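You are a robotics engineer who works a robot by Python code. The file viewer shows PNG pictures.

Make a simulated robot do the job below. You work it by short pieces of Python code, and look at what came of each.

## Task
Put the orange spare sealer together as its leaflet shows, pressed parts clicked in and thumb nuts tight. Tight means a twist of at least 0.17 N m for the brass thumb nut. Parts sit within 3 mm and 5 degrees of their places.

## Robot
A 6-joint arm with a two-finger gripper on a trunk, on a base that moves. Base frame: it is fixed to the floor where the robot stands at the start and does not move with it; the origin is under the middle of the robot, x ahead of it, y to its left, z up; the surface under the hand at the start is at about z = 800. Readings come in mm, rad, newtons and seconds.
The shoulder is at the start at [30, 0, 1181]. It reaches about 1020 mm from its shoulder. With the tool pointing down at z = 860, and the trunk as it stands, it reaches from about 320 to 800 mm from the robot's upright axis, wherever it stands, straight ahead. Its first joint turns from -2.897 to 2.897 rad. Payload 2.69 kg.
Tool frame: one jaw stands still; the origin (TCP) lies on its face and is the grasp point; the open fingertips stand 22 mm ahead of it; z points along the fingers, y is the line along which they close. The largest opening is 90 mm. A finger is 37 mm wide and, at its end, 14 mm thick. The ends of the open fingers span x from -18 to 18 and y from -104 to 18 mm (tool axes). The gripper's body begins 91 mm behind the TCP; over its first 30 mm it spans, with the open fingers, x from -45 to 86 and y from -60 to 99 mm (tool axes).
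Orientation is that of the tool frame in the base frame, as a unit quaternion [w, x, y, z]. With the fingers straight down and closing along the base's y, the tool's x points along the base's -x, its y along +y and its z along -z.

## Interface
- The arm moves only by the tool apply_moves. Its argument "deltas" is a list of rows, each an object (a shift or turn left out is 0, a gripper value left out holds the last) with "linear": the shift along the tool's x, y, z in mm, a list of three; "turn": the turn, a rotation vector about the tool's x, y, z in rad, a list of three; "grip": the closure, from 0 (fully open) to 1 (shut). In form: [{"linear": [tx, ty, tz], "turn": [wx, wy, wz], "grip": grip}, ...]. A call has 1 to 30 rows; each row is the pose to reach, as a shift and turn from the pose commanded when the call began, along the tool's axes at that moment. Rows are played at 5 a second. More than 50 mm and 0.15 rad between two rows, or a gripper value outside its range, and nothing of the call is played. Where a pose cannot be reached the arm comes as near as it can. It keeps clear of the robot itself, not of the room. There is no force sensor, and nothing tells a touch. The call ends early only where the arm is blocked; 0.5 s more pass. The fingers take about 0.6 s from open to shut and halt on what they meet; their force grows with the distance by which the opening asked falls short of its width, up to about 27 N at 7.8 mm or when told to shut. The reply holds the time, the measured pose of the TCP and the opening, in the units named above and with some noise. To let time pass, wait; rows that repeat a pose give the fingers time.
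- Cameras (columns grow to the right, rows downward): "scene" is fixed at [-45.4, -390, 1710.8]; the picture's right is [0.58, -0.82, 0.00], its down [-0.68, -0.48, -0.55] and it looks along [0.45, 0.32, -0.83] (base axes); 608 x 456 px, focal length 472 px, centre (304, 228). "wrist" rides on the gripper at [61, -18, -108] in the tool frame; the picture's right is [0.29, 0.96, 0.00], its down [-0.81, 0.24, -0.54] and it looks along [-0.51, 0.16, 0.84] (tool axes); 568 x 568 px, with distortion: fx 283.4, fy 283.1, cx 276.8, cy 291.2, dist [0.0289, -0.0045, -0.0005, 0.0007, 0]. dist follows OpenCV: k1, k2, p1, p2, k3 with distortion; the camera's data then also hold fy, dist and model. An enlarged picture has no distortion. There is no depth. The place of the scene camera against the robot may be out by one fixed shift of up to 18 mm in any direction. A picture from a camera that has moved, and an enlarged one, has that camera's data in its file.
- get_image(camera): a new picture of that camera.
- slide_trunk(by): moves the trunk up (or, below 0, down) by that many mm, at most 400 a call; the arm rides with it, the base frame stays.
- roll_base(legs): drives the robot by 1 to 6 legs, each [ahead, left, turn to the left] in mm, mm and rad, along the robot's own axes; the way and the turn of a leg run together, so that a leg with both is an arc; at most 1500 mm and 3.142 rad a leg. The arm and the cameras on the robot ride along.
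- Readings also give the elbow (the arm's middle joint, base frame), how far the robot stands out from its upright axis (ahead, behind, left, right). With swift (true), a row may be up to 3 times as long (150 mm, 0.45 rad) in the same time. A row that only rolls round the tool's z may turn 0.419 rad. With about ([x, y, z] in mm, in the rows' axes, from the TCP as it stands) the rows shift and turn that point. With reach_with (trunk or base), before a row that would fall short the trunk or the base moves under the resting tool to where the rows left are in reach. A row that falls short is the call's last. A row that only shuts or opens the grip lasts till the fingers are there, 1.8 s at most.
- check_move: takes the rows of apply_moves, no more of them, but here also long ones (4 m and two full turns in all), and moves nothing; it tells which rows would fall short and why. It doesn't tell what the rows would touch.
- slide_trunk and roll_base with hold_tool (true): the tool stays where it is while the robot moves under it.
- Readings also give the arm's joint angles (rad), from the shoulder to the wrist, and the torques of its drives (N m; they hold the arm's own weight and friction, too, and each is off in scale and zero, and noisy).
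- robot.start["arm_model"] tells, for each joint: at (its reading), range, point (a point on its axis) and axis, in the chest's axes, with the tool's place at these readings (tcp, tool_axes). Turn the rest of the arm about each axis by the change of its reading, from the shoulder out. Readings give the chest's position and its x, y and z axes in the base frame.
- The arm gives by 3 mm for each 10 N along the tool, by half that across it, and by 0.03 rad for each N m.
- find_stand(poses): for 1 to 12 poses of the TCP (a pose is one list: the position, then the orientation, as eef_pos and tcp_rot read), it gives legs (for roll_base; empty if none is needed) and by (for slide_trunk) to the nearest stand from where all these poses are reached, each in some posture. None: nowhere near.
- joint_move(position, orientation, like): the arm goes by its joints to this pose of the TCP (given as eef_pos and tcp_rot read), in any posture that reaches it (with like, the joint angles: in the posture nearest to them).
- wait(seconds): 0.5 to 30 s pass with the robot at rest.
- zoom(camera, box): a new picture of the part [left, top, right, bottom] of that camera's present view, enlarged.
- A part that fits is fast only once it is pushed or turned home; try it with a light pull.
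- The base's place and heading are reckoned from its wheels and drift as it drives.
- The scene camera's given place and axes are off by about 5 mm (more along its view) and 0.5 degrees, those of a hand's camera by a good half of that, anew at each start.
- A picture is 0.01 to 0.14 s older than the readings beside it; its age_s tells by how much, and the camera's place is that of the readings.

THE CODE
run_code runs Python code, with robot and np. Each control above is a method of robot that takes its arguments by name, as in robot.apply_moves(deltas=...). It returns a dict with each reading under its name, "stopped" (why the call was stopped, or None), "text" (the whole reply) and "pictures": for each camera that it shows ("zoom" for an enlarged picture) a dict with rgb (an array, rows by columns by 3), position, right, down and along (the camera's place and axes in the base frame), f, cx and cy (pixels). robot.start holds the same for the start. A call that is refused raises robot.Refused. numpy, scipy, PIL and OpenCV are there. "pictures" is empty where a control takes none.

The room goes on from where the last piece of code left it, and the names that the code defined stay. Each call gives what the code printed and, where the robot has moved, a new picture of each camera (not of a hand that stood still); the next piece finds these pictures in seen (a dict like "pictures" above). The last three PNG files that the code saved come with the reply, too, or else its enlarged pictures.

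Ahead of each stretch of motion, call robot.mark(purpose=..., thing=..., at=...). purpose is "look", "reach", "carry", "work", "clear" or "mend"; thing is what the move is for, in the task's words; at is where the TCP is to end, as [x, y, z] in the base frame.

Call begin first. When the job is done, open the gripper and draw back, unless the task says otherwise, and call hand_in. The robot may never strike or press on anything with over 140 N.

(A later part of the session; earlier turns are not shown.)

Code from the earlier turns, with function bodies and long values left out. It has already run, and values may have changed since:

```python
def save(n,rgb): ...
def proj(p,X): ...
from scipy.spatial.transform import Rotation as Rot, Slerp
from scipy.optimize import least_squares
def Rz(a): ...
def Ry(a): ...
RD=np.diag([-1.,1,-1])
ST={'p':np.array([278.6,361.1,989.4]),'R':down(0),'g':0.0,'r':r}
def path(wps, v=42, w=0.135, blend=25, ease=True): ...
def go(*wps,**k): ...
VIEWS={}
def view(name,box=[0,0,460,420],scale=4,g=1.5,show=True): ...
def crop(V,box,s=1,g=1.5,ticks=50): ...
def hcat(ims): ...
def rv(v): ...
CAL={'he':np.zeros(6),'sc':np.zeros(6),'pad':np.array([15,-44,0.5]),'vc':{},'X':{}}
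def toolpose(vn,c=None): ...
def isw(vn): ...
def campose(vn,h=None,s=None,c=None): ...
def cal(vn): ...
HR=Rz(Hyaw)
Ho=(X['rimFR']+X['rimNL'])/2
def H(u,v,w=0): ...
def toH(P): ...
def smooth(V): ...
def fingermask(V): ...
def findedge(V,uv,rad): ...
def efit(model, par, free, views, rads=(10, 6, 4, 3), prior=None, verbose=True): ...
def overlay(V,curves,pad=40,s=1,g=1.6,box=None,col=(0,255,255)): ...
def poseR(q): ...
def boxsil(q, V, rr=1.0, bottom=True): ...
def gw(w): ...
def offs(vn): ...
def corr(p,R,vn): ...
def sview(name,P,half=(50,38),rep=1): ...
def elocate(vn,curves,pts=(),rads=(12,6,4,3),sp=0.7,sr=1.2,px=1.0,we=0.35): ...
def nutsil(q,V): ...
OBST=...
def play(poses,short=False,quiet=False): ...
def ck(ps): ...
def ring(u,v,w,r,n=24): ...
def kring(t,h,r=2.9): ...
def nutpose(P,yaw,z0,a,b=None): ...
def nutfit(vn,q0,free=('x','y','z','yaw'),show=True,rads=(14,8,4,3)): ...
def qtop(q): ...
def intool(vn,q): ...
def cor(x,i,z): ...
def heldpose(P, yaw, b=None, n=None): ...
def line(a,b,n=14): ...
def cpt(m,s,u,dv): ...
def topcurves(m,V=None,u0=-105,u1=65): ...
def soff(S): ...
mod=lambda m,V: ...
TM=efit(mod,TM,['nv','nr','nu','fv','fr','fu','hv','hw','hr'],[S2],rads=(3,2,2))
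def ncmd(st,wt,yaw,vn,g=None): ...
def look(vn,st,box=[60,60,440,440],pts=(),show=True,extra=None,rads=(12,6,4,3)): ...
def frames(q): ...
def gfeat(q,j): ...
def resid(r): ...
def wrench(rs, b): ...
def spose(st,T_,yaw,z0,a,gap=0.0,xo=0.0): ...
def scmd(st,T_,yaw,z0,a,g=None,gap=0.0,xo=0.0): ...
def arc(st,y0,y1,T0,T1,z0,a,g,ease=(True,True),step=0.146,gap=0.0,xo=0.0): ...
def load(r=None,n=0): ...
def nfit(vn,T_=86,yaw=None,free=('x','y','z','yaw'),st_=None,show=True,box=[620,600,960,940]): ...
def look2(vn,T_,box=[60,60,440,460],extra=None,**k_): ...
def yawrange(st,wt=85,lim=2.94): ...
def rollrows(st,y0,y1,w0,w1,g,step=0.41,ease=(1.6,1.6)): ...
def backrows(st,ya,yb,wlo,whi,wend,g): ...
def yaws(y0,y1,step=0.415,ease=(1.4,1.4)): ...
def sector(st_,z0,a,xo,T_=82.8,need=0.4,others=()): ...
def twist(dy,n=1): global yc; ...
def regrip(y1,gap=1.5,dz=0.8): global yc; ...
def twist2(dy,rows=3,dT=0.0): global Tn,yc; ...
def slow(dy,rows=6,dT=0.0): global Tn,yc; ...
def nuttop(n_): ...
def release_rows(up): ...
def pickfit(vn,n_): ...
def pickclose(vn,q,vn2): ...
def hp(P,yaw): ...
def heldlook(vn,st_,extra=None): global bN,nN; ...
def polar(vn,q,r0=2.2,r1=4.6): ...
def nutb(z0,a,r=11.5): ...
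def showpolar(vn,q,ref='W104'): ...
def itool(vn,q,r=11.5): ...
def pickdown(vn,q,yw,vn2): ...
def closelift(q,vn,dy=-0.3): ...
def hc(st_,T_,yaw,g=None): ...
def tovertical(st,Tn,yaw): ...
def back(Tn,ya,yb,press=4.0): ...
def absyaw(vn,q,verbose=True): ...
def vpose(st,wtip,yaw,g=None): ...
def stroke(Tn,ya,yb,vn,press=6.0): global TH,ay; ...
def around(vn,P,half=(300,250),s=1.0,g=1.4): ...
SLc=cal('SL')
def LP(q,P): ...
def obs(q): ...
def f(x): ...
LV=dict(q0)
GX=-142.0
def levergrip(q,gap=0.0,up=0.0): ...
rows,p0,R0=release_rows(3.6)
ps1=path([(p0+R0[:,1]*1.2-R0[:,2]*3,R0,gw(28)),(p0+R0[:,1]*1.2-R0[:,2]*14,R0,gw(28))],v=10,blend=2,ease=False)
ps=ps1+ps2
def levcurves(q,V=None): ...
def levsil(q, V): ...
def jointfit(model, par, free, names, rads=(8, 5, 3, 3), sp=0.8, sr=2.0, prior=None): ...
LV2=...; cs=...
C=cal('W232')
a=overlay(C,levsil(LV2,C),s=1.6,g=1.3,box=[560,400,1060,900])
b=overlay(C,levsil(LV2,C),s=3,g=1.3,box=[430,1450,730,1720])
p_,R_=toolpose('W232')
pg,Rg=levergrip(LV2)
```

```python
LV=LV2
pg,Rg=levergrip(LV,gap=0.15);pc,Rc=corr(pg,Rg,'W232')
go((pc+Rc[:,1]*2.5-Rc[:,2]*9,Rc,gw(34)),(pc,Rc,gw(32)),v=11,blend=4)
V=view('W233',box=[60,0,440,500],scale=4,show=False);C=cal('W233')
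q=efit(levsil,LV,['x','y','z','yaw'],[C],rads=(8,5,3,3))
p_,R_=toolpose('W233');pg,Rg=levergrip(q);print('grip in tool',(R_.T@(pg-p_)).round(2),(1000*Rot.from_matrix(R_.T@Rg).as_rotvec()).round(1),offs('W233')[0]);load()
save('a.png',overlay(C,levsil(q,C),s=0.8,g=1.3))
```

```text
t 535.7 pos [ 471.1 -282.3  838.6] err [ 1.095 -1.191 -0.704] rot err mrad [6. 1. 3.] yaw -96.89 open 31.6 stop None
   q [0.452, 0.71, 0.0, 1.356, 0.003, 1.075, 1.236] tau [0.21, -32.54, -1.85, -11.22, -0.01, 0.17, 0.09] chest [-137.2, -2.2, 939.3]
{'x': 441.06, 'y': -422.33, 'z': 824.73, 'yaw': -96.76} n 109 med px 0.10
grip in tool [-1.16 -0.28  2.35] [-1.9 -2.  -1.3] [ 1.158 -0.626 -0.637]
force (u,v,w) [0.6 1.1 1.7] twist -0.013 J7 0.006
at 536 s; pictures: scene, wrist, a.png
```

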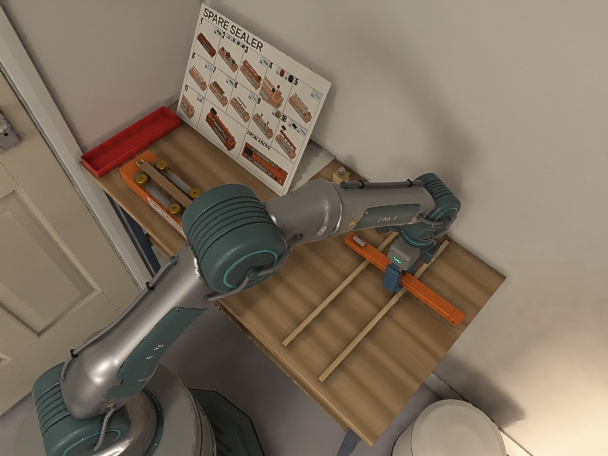

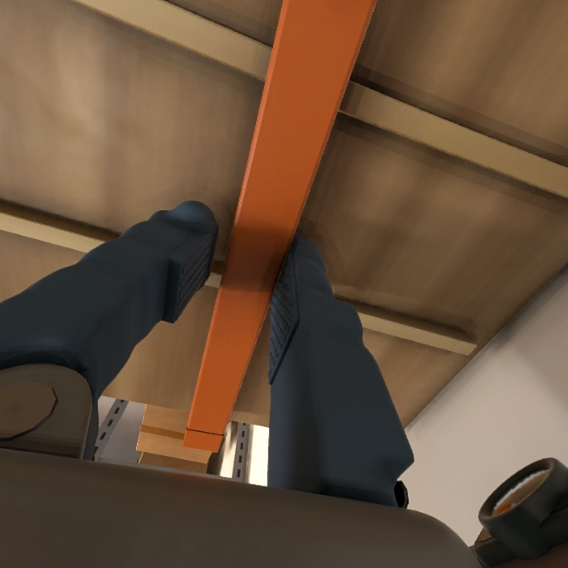

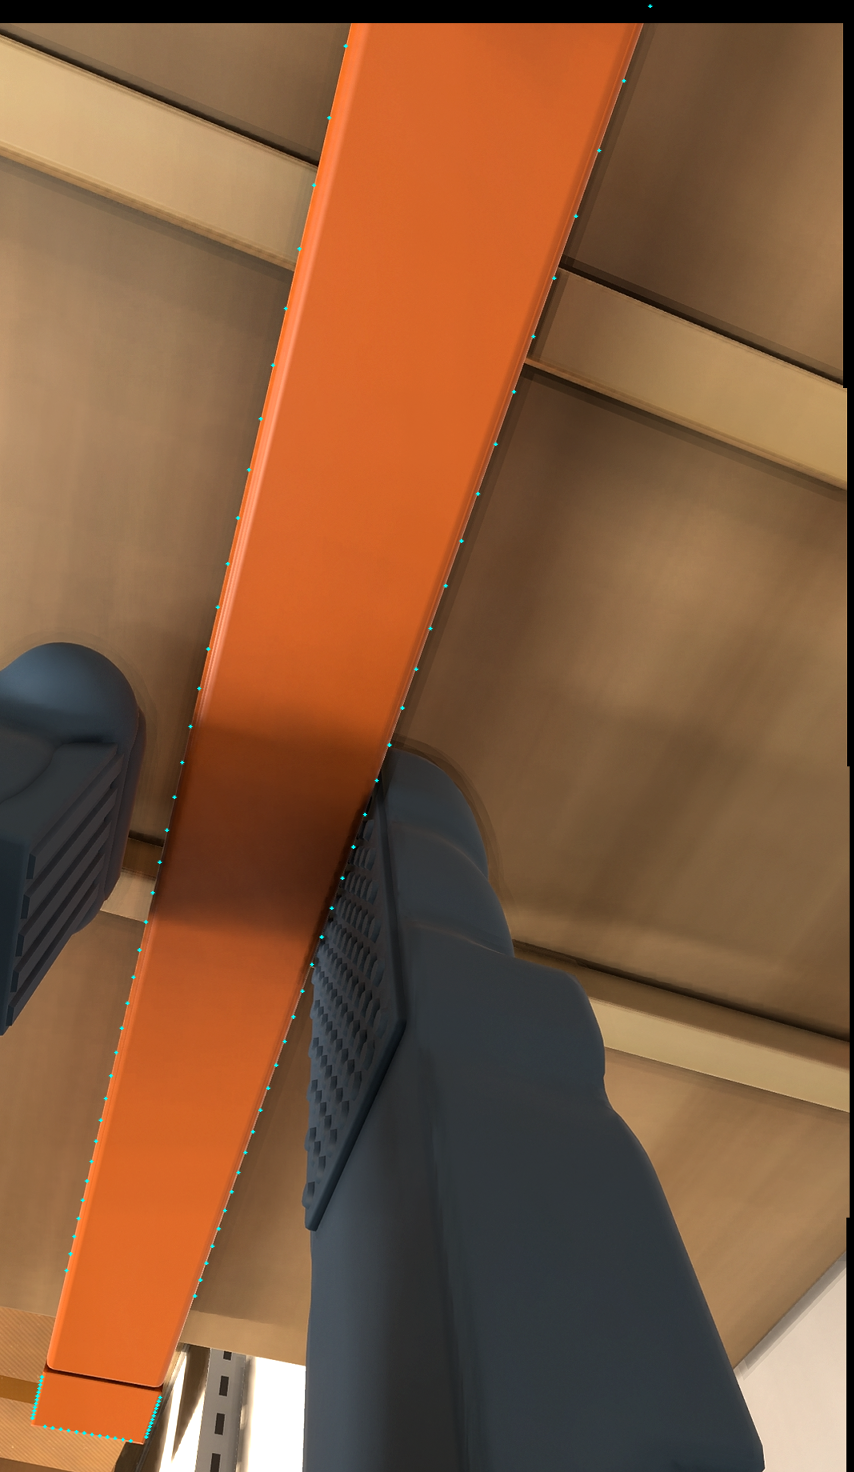

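```python
R0=ST['R'];p1=ST['p']+R0@[0,-0.25,1.6]
play([(p1,R0,gw(29)),(p1,R0,gw(18))],short=True)
assert 23<ST['r']['opening']<27
robot.mark(purpose='carry',thing='orange lever arm',at=H(135.2+GX,13.4,103).tolist())
play([(p1+[0,0,4],R0,ST['g']),(p1+[-1,2,14],R0,ST['g']),(p1+[-3,8,26],R0,ST['g'])]);load()
V=view('W234',box=[60,0,440,500],scale=4,show=False);C=cal('W234')
p_,R_=toolpose('W234');p3,R3=toolpose('W233');o_=p_+R_@(R3.T@(LP(q,[(0,0,0)])[0]-p3)+[0,0.2,-1.6])
qh=efit(levsil,dict(q,x=o_[0],y=o_[1],z=o_[2]),['x','y','z','yaw','ry'],[C],rads=(14,8,5,3,3))
def lev_in_tool(vn,q):
    p_,R_=toolpose(vn);b=R_.T@(LP(q,[(0,0,0)])[0]-p_);Rb=R_.T@poseR(q)
    print('hole in tool',b.round(2),'grip station top',(R_.T@(LP(q,[(GX,q['b'],q['t'])])[0]-p_)).round(2),'turn mrad',(1000*Rot.from_matrix(Rb@RD).as_rotvec()).round(1));return b,Rb
bL,RL=lev_in_tool('W234',qh)
save('a.png',overlay(C,levsil(qh,C),s=0.8,g=1.3))
```

```text
t 536.4 pos [ 470.4 -282.3  836.8] err [ 0.644 -1.22  -0.904] rot err mrad [6. 1. 3.] yaw -96.89 open 25.7 stop None
t 537.5 pos [ 467.6 -273.8  863. ] err [ 0.844 -0.72  -0.704] rot err mrad [9. 4. 6.] yaw -96.73 open 24.9 stop None
   q [0.445, 0.672, 0.0, 1.356, 0.003, 1.114, 1.244] tau [0.48, -34.86, -1.6, -13.17, 0.2, 0.01, 0.06] chest [-137.2, -2.1, 939.2]
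force (u,v,w) [ 0.5  0.3 -2.7] twist -0.025 J7 -0.024
{'x': 437.47, 'y': -412.73, 'z': 851.01, 'yaw': -96.71, 'ry': -0.14} n 109 med px 0.18
hole in tool [-142.09  -12.95   11.3 ] grip station top [-0.01 -0.09  3.11] turn mrad [-2.3 -7.9 -1.3]
at 537 s; pictures: scene, wrist, a.png
```

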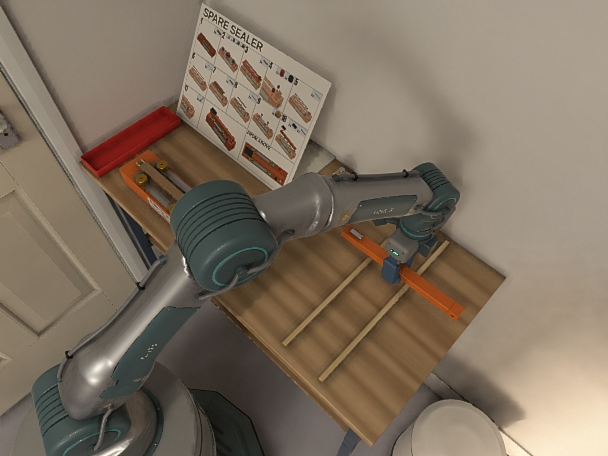

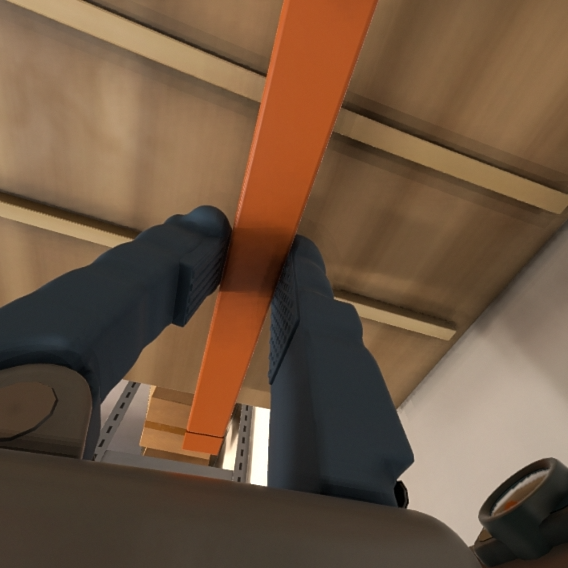

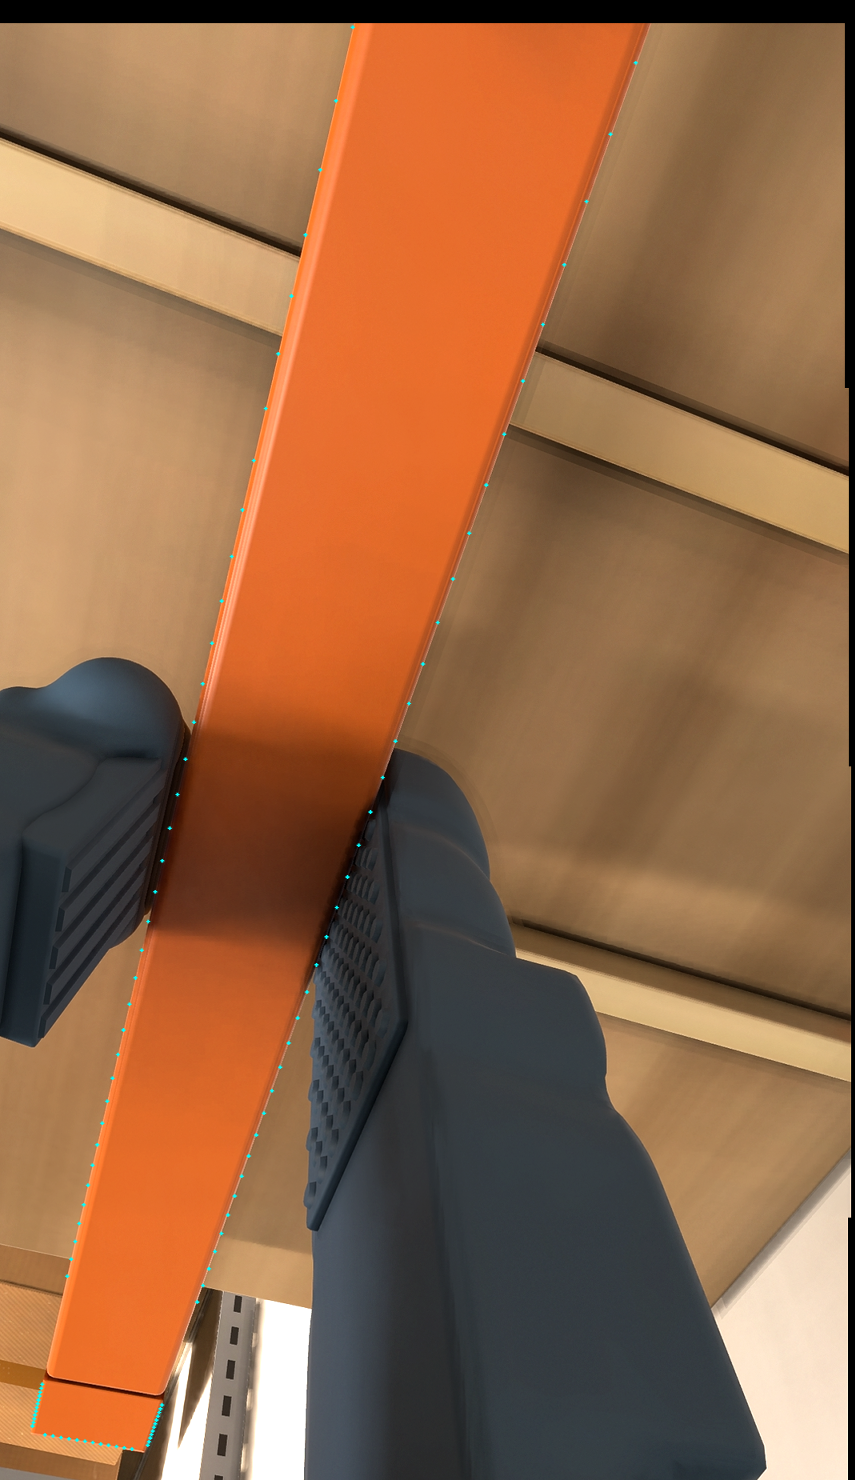

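```python
EAR=dict(u=135.15,v=0.4,gi=14.6,th=3.5,hl=12.05,top=103.3,hw=91.7,hr=3.5,yaw=0.0)
def EP(m,P): 
    P=np.array(P,float)@Rz(np.radians(m['yaw'])).T+[m['u'],m['v'],0];return Ho+P@HR.T
def earcurves(m,V,holes=True):
    v=m.get('_vis',m);c=toH(V['position'])-[v['u'],v['v'],0];out=[]
    for s in (-1,1):
        lo,hi=sorted([s*m['gi'],s*(m['gi']+m['th'])]);lo0,hi0=sorted([s*v['gi'],s*(v['gi']+v['th'])])
        # top edges and upright edges on the silhouette
        for y,y0,sg in ((lo,lo0,-1),(hi,hi0,1)):
            vis=sg*(c[1]-y0)>0
            if not vis: out.append(EP(m,np.linspace((-m['hl']+2,y,m['top']),(m['hl']-2,y,m['top']),10)))
            for sx in (-1,1):
                if (sx*c[0]>v['hl'])!=vis: out.append(EP(m,np.linspace((sx*m['hl'],y,m['top']-2),(sx*m['hl'],y,m['top']-16),8)))
            if vis and holes:
                a=np.linspace(0,2*np.pi,20,endpoint=False);out.append(EP(m,np.stack([m['hr']*np.cos(a),y+0*a,m['hw']+m['hr']*np.sin(a)],1)))
        for sx in (-1,1):
            if not sx*c[0]>v['hl']: out.append(EP(m,np.linspace((sx*m['hl'],lo+.8,m['top']),(sx*m['hl'],hi-.8,m['top']),3)))
    return out
good=[]
for vn in VIEWS:
    if vn[0]=='W' and vn[1:].isdigit() and 89<=int(vn[1:])<=231:
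        C=cal(vn);uv=proj(C,EP(EAR,[(0,-16,92),(0,16,92)]));h,w=C['rgb'].shape[:2]
        if ((uv>60)&(uv<[w-60,h-60])).all():
            ii=uv.astype(int);fm=fingermask(VIEWS[vn])[ii[:,1],ii[:,0]]
            if not fm.any(): good.append(vn);print(vn,toH(C['position']).round(0),vn in CAL['vc'],end=' | ')
```

```text
W98 [-34. -12. 217.] True | W99 [-35. -10. 205.] True | W100 [-35. -10. 202.] True | W101 [-35.  -9. 201.] True | W102 [-26.  -3. 207.] True | W104 [-31. -28. 210.] True | W106 [-19.  -0. 218.] True | W108 [-19.   0. 217.] True | W109 [-19.  -0. 217.] True | W112 [-23. -85. 197.] True | W113 [-30. -76. 198.] True | W116 [ -8. -94. 198.] True | W117 [-17. -87. 198.] True | W118 [-19. -83. 198.] True | W119 [-27. -75. 198.] True | W120 [-32. -66. 198.] True | W124 [ 34. 106. 219.] True | W128 [ 53. 100. 217.] True | W132 [  1.  81. 222.] True | W133 [-17.  63. 219.] True | W135 [-18.  64. 217.] True |
at 537 s; pictures: none, as the robot has not moved
```

```python
names=['W124','W128','W132','W133','W112','W117','W120','W102','W106']
E2=efit(earcurves,EAR,['u','v','gi','th','hl','top','hw','hr'],[cal(n) for n in names],rads=(8,5,3,3))
ims=[]
for n in ['W124','W128','W112']:
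    C=cal(n);c_=proj(C,EP(E2,[(0,0,90)]))[0].astype(int);h,w=C['rgb'].shape[:2]
    ims.append(overlay(C,earcurves(E2,C),s=1.5,g=1.4,box=[max(0,c_[0]-200),max(0,c_[1]-200),min(w,c_[0]+200),min(h,c_[1]+200)]))
save('a.png',hcat(ims))
for n in names:
    print(n,end=' ');efit(earcurves,E2,['u','v'],[cal(n)],rads=(4,3))
```

```text
{'u': 135.44, 'v': -0.2, 'gi': 13.82, 'th': 3.99, 'hl': 11.88, 'top': 103.1, 'hw': 92.44, 'hr': 3.31} n 486 med px 0.81
W124 {'u': 136.37, 'v': -0.7} n 98 med px 0.91
W128 {'u': 135.34, 'v': -0.41} n 79 med px 0.79
W132 {'u': 135.8, 'v': -0.13} n 49 med px 0.37
W133 numpy/_core/fromnumeric.py:3860: RuntimeWarning: Mean of empty slice.
  return _methods._mean(a, axis=axis, dtype=dtype,
numpy/_core/_methods.py:144: RuntimeWarning: invalid value encountered in scalar divide
  ret = ret.dtype.type(ret / rcount)
{'u': 135.44, 'v': -0.2} n 0 med px nan
W112 {'u': 135.09, 'v': -0.25} n 52 med px 0.27
W117 {'u': 135.14, 'v': -0.37} n 79 med px 0.26
W120 {'u': 137.43, 'v': 0.29} n 34 med px 1.69
W102 {'u': 135.93, 'v': -0.14} n 49 med px 0.18
W106 {'u': 135.52, 'v': -0.24} n 49 med px 0.23
at 537 s; pictures: a.png
```

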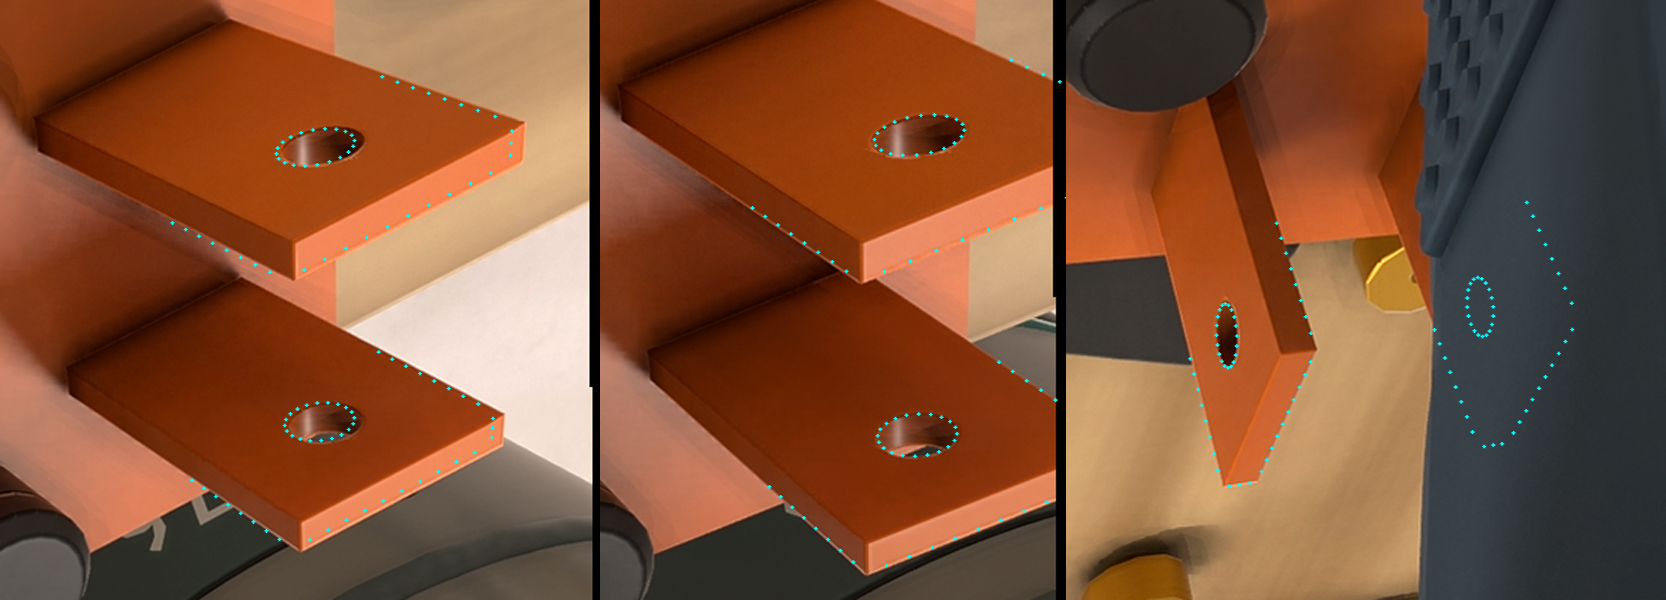

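```python
EAR=E2;HU,HV,HW=135.4,-0.2,92.3
def levpose(u,v,w,dyaw=0.0,pitch=0.0):
    Rl=HR@Rz(np.radians(dyaw))@Ry(np.radians(pitch));R_=Rl@RL.T;return H(u,v,w)-R_@bL,R_
OCc=np.array([-0.9,-0.7,0.3]);dRc=rv(-np.array([4,0,4])/1000)
def lw(u,v,w,**k_): p_,R_=levpose(u,v,w,**k_);return p_-OCc,dRc@R_,None
print(toH(ST['p']),toH(lw(HU,HV,114.5)[0]))
wps=[lw(560,178,92,dyaw=0.6),lw(380,90,130,dyaw=0.3),lw(HU+8,HV+2,132),lw(HU,HV,114.5)]
ps=path(wps,v=44,blend=26)
pts=np.array([(x_,y_,z_) for x_ in np.arange(-284,12,5.0) for y_ in (-13,0,13) for z_ in ((-14.6,) if -248<x_<-62 else (-8,))])
for p_,R_,_ in ps:
    Q_=toH(p_+OCc+(bL+pts@RL.T)@R_.T);d_={k_:float(f(Q_).min()) for k_,f in OBST.items()};k_=min(d_,key=d_.get);print(toH(p_).round(0),'%.1f %s'%(d_[k_],k_),end=' | ')
assert ck(ps)
play(ps);load()
```

```text
[477.851 218.09   64.675] [ -7.398  13.761 126.601]
[468. 214.  71.] 245.0 earF | [439. 200.  90.] 215.5 earF | [405. 185. 106.] 181.3 earF | [369. 167. 114.] 145.5 earF | [332. 149. 122.] 112.5 earF | [296. 132. 130.] 86.5 earF | [260. 114. 137.] 63.8 cap | [222.  98. 142.] 51.5 cap | [184.  83. 143.] 39.9 earF | [145.  69. 143.] 26.9 earF | [106.  55. 143.] 16.2 earF | [ 68.  41. 144.] 13.8 earF | [ 29.  26. 144.] 21.0 earF | [ -2.  15. 138.] 15.2 earF | [ -7.  14. 127.] 3.7 earN | 15 every row is in reach
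t 541.5 pos [327.9 233.9 926.8] err [-2.572 -1.59   1.17 ] rot err mrad [0. 3. 6.] yaw -97.79 open 24.9 stop None
   q [-0.487, 0.283, 0.0, 1.812, 0.007, 1.047, 2.192] tau [0.73, -24.27, -1.36, -13.18, -0.04, -0.18, 0.14] chest [-139.0, -0.0, 940.9]
force (u,v,w) [-0.2 -0.2 -3.4] twist 0.052 J7 0.056
at 541 s; pictures: scene, wrist
```

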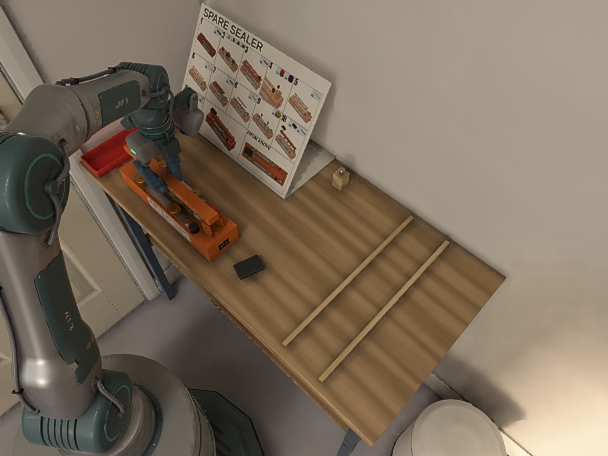

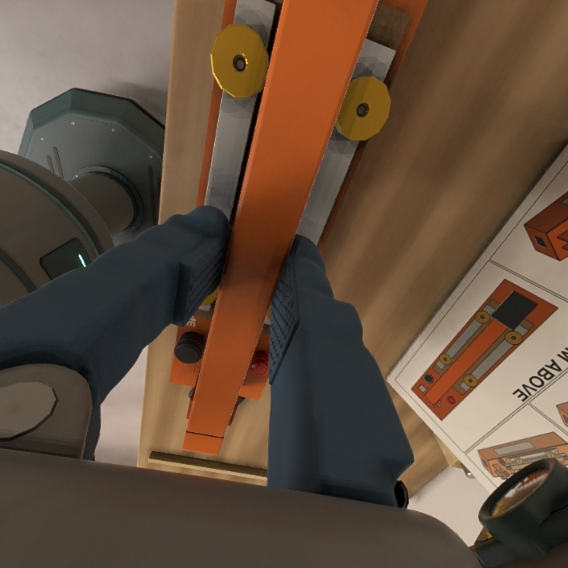

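```python
def nutrings(V):
    return sum([nutsil(dict(x=H(u_,v_,83.1)[0],y=H(u_,v_,83.1)[1],z=H(u_,v_,73.1)[2],h=10,r=12,yaw=y_),V) for (u_,v_,y_) in NY],[])
def levlook(vn,guess=None):
    V=view(vn,box=[60,0,440,500],scale=4,show=False)
    m=dict(TM);cur=topcurves(m)[:8]
    elocate(vn,cur,(),sp=1.2,sr=2.5);C=cal(vn)
    p_,R_=toolpose(vn);o_=p_+R_@bL;Rl=R_@RL;e=Rot.from_matrix(Rl).as_euler('ZYX',degrees=True)
    qh=efit(levsil,dict(LV,x=o_[0],y=o_[1],z=o_[2],yaw=e[0],ry=e[1],rx=e[2]),['x','y','z','yaw','ry'],[C],rads=(8,5,3,3))
    lev_in_tool(vn,qh);print('hole',toH(LP(qh,[(0,0,0)])[0]).round(2),'left end',toH(LP(qh,[(-284,0,0)])[0]).round(2),'rigid',toH(o_).round(2),toH(o_+Rl@[-284,0,0]).round(2),'offs',offs(vn)[0].round(2))
    view(vn+'z',box=[150,395,270,485],scale=6,show=False);CAL['vc'][vn+'z']=CAL['vc'][vn];Z=cal(vn+'z')
    a=overlay(C,levsil(qh,C)+cur+earcurves(EAR,C),s=0.75,g=1.3);b=overlay(Z,levsil(qh,Z)+earcurves(EAR,Z),s=2,g=1.5)
    save('a.png',hcat([a,b]));return qh
qh=levlook('W235')
S=sview('S235',H(130,0,100),half=(22,18),rep=3);save('b.png',hcat([overlay(S,earcurves(EAR,S)+levsil(qh,S),s=3.3,g=1.5,box=[0,0,264,216]),crop(S,[0,0,264,216],3.3,1.5)]))
```

```text
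view corr [ 0.043  0.131 -0.475 -1.126 -0.668 -0.541] edges px [-1.4, 0.6, -0.2, 0.9, 0.7, -1.4, -0.1, 0.0] pts []
{'x': 295.3, 'y': 94.55, 'z': 915.39, 'yaw': -97.83, 'ry': 0.03} n 109 med px 0.15
hole in tool [-143.03  -12.96   11.8 ] grip station top [-1.   -0.1   2.68] turn mrad [-2.3 -1.4 -1.3]
hole [137.02  -1.87 116.36] left end [-146.98   -1.88  116.5 ] rigid [136.08  -1.86 116.85] [-147.91   -1.89  115.15] offs [-2.62 -1.08  1.78]
at 541 s; pictures: a.png, b.png
```

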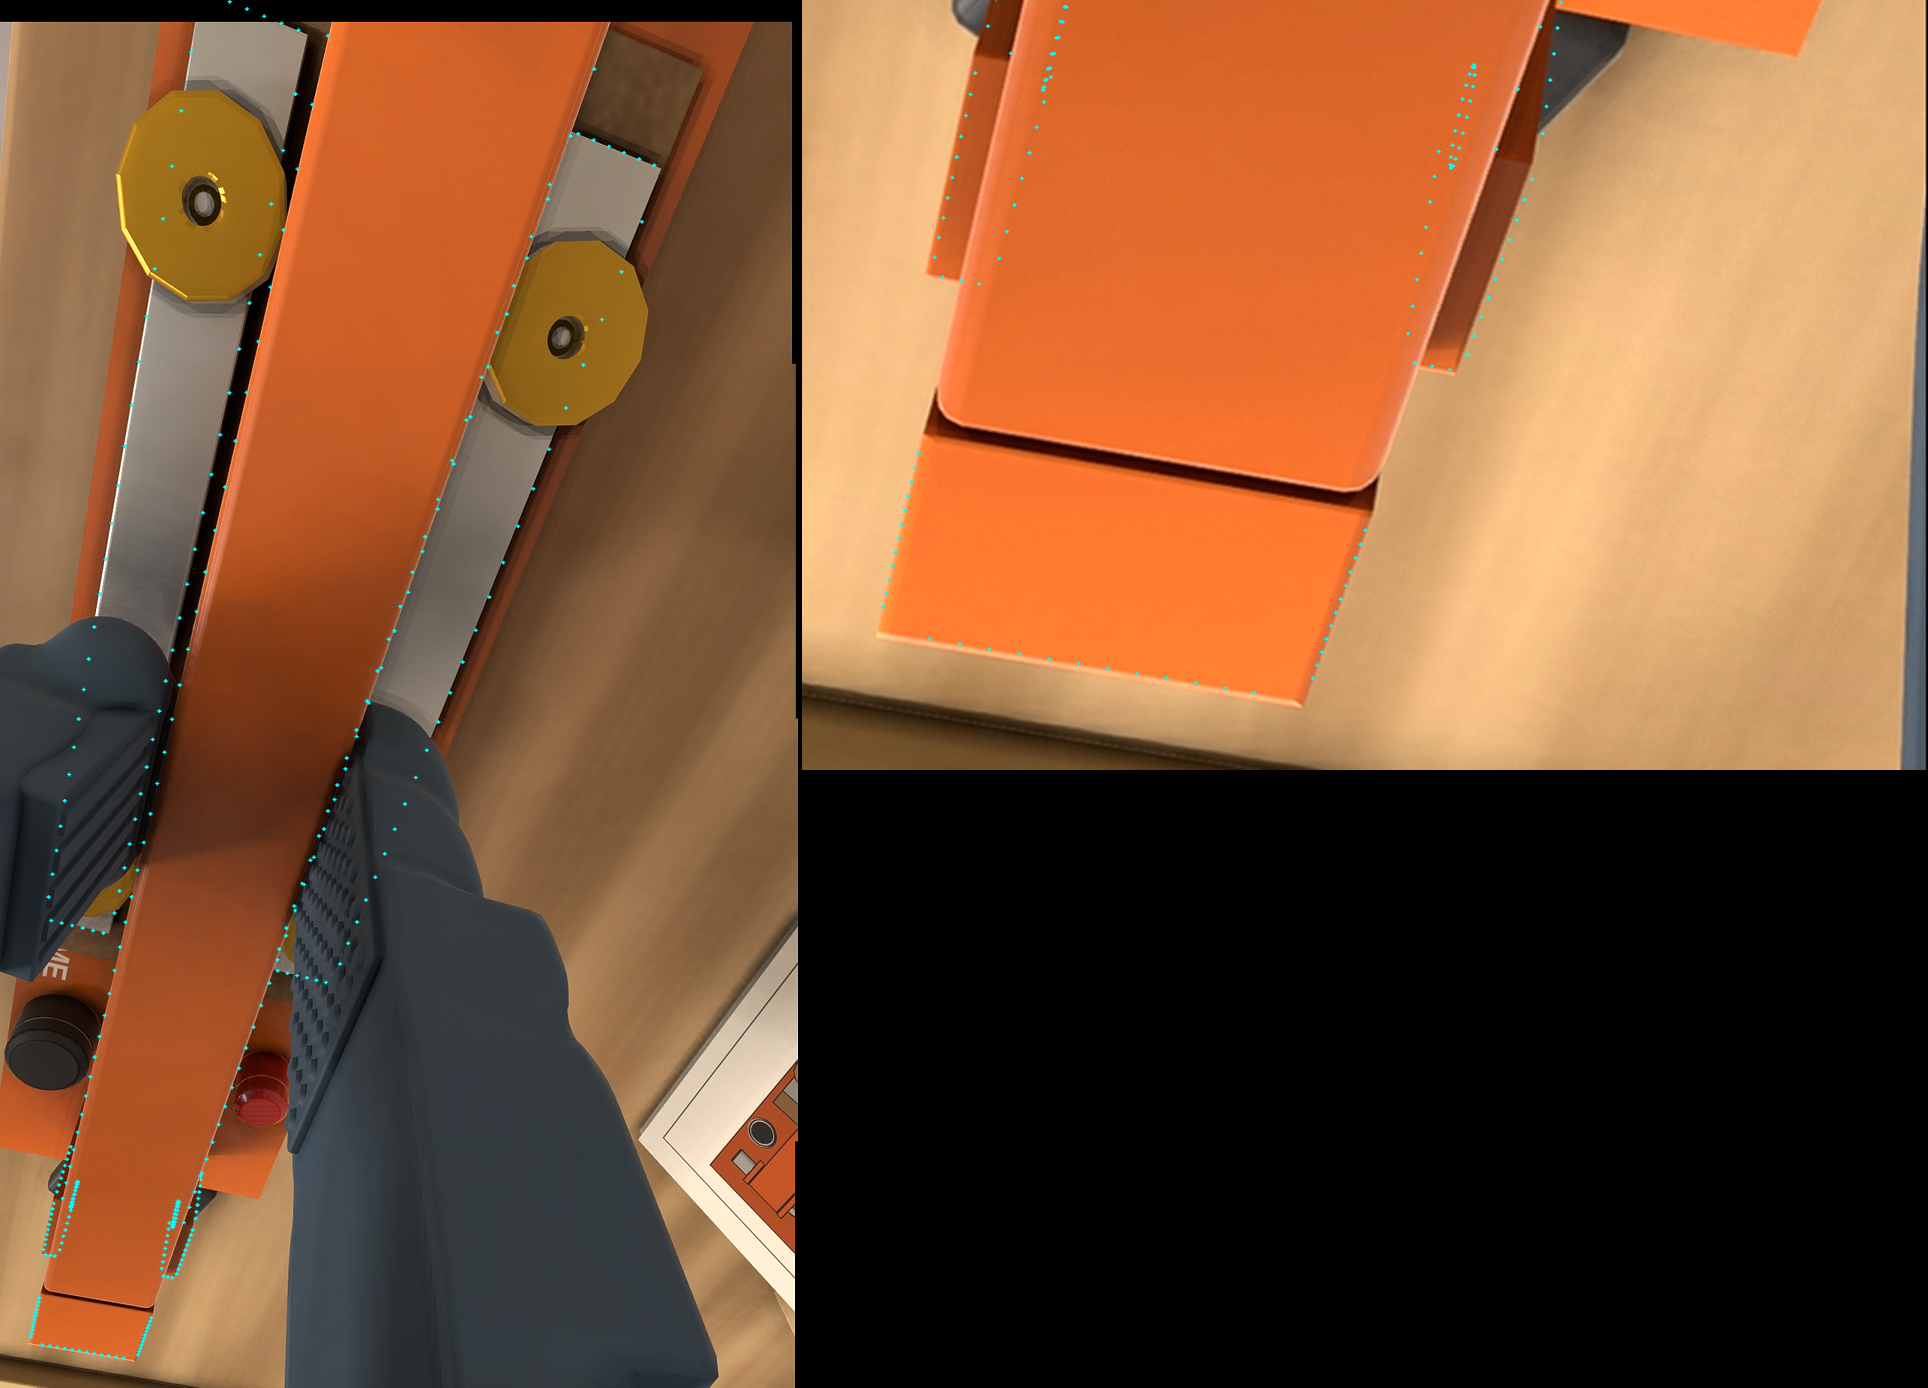

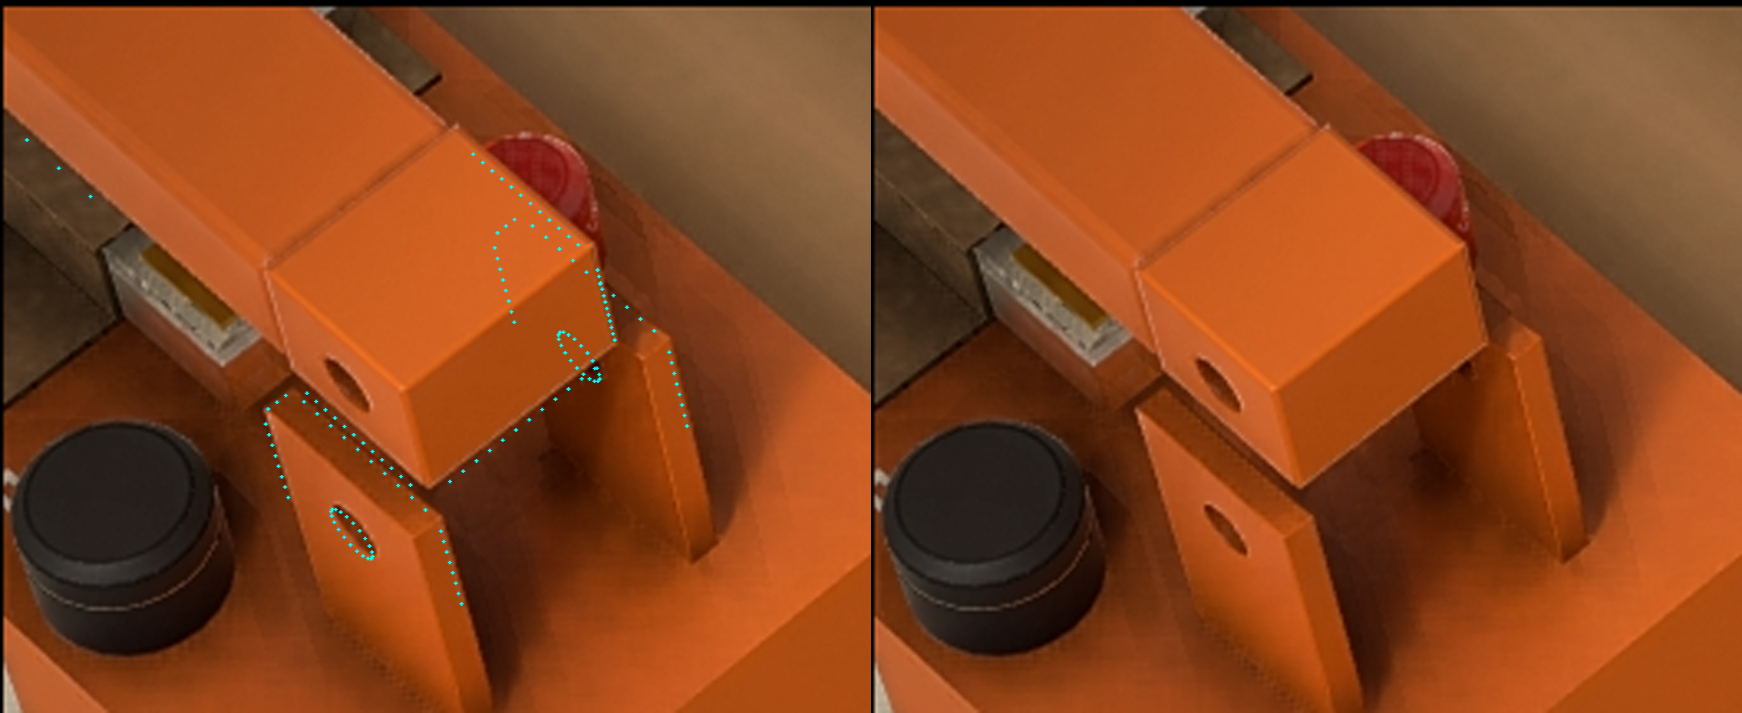

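```python
def earW(m,V):   # edges that the hand camera sees past the lever
    out=[]
    for s in (-1,1):
        y=s*(m['gi']+m['th']);out+=[EP(m,np.linspace((-m['hl']+7,y,m['top']),(m['hl']-1.5,y,m['top']),10)),EP(m,np.linspace((m['hl'],y-s*0.5,m['top']),(m['hl'],y-s*1.9,m['top']),3))]
    return out
def earS(m,V):
    yn=-(m['gi']+m['th']);yf=-yn;a=np.linspace(0,2*np.pi,20,endpoint=False);hl=m['hl'];T_=m['top']
    return [EP(m,np.linspace((-hl,yn,T_-2),(-hl,yn,T_-22),10)),EP(m,np.linspace((hl,yf,T_-2),(hl,yf,T_-30),10)),EP(m,np.linspace((hl,-m['gi'],T_-12),(hl,-m['gi'],T_-34),10)),
            EP(m,np.stack([m['hr']*np.cos(a),yn+0*a,m['hw']+m['hr']*np.sin(a)],1)),EP(m,np.linspace((-hl+2,yn,T_),(hl-2,yn,T_),10)),EP(m,np.linspace((0,yf,T_),(hl-1,yf,T_),6))]
def levS(q,V,full=True):
    a,b,t,d=q['a'],q['b'],q['t'],q['d'];an=np.linspace(0,2*np.pi,20,endpoint=False)
    S_=lambda p,r,n=10: LP(q,np.linspace(p,r,n))
    out=[S_((-a+1,b,t),(a-1,b,t)),S_((a,-b+2,-d),(a,b-2,-d)),S_((a,-b+2,t),(a,b-2,t)),S_((-a+1,-b,t),(a-1,-b,t))]
    if full: out+=[S_((a,b,t-2),(a,b,-d+2)),S_((-a+1,-b,-d),(a-1,-b,-d)),LP(q,np.stack([3.4*np.cos(an),-b+0*an,3.4*np.sin(an)],1)),S_((a,-b,t-2),(a,-b,-d+2))]
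    return out
Z=cal('W235z');eW=efit(earW,EAR,['u','v'],[Z],rads=(6,4,3))
eS=efit(earS,EAR,['u','v'],[S],rads=(4,3,2));qS=efit(levS,qh,['x','y'],[S],rads=(4,3,2));print(toH(LP(qS,[(0,0,0)])[0]).round(2))
qS2=efit(levS,qh,['x','y','d'],[S],rads=(4,3,2));print(toH(LP(qS2,[(0,0,0)])[0]).round(2))
save('a.png',hcat([overlay(S,earS(eS,S)+levS(qS,S),s=4,g=1.5,box=[40,20,264,216]),overlay(Z,earW(eW,Z),s=2,g=1.5,box=[0,0,450,390])]))
```

```text
{'u': 135.53, 'v': -0.54} n 26 med px 0.27
{'u': 135.1, 'v': 0.48} n 66 med px 0.35
{'x': 296.53, 'y': 95.59} n 90 med px 0.39
[135.82  -0.79 116.36]
{'x': 296.62, 'y': 95.73, 'd': 8.7} n 90 med px 0.19
[135.67  -0.72 116.36]
at 541 s; pictures: a.png
```

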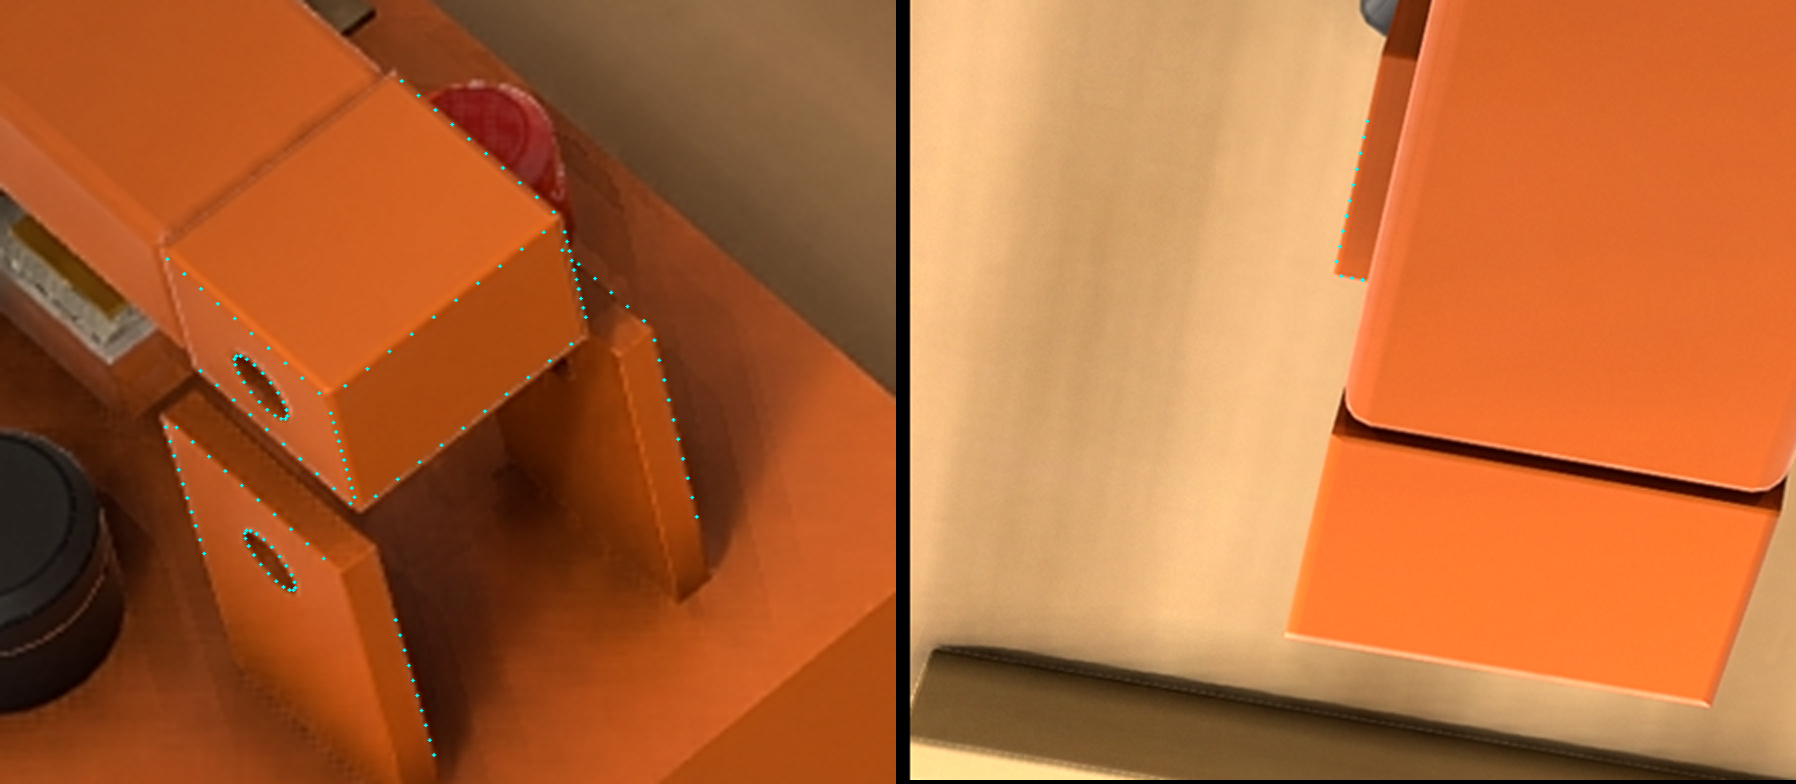

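```python
LV.update(t=9.15,d=8.85)
def levmove(du,dv,dw,dyaw=0.0,dp=0.0):
    R1=rv(np.radians(dyaw)*HR[:,2]+np.radians(dp)*HR[:,1])@ST['R'];h_=ST['p']+ST['R']@bL+HR@[du,dv,dw];return h_-R1@bL,R1,ST['g']
def levcheck(n):
    qh=levlook('W'+n);Z=cal('W'+n+'z');eW=efit(earW,EAR,['u','v'],[Z],rads=(6,4,3),verbose=False)
    S=sview('S'+n,H(130,0,100),half=(22,18),rep=3);full=toH(LP(qh,[(0,0,0)])[0])[2]>112
    eS=efit(earS,dict(EAR,u=135.1,v=0.48),['u','v'],[S],rads=(3,2),verbose=False)
    o_=LP(qh,[(0,0,0)])[0]+HR@[-0.9,1.0,0];qS=efit(lambda q,V:levS(q,V,full),dict(qh,x=o_[0],y=o_[1]),['x','y'],[S],rads=(3,2,2),verbose=False)
    a=toH(LP(qh,[(0,0,0)])[0]);b=toH(LP(qS,[(0,0,0)])[0]);uw=a[0]-eW['u'];us=b[0]-eS['u'];dl=(uw-us)/2.49
    print('ears W %.2f %.2f S %.2f %.2f'%(eW['u'],eW['v'],eS['u'],eS['v']),'| dv wrist %.2f scene %.2f | du %.2f (w %.2f s %.2f) hole w %.2f'%(a[1]-eW['v'],b[1]-eS['v']-0.31*dl,us+0.64*dl,uw,us,a[2]+dl))
    save('b.png',hcat([overlay(S,earS(eS,S)+levS(qS,S,full),s=3.3,g=1.5,box=[0,0,264,216]),crop(S,[0,0,264,216],3.3,1.5)]));return qh
a_=levmove(-0.6,1.1,-1.5,-0.1);b_=levmove(-0.8,1.3,-3.2,-0.12)
play([a_,b_],short=True);load();qh=levcheck('236')
```

```text
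t 542.1 pos [330.  234.8 922.2] err [-2.16  -1.236 -0.23 ] rot err mrad [2. 4. 5.] yaw -97.95 open 24.9 stop None
force (u,v,w) [-0.6 -0.2 -4.2] twist 0.025 J7 0.006
view corr [-0.814  0.269  1.073  0.785  0.128 -2.509] edges px [-0.8, 0.7, 1.3, 1.2, -0.9, 0.1, -0.2, -0.1] pts []
{'x': 296.9, 'y': 95.43, 'z': 911.51, 'yaw': -98.01, 'ry': 0.14} n 109 med px 0.13
hole in tool [-142.96  -12.96   11.62] grip station top [-0.93 -0.1   2.68] turn mrad [-2.3 -1.7 -1.2]
hole [135.93  -0.41 112.48] left end [-148.07    0.47  113.19] rigid [135.06  -0.39 112.8 ] [-148.93    0.45  111.75] offs [-2.28 -0.94  1.24]
ears W 135.17 -0.82 S 135.08 0.50 | dv wrist 0.41 scene 0.30 | du -0.30 (w 0.76 s -0.67) hole w 113.06
at 542 s; pictures: scene, wrist, a.png, b.png
```

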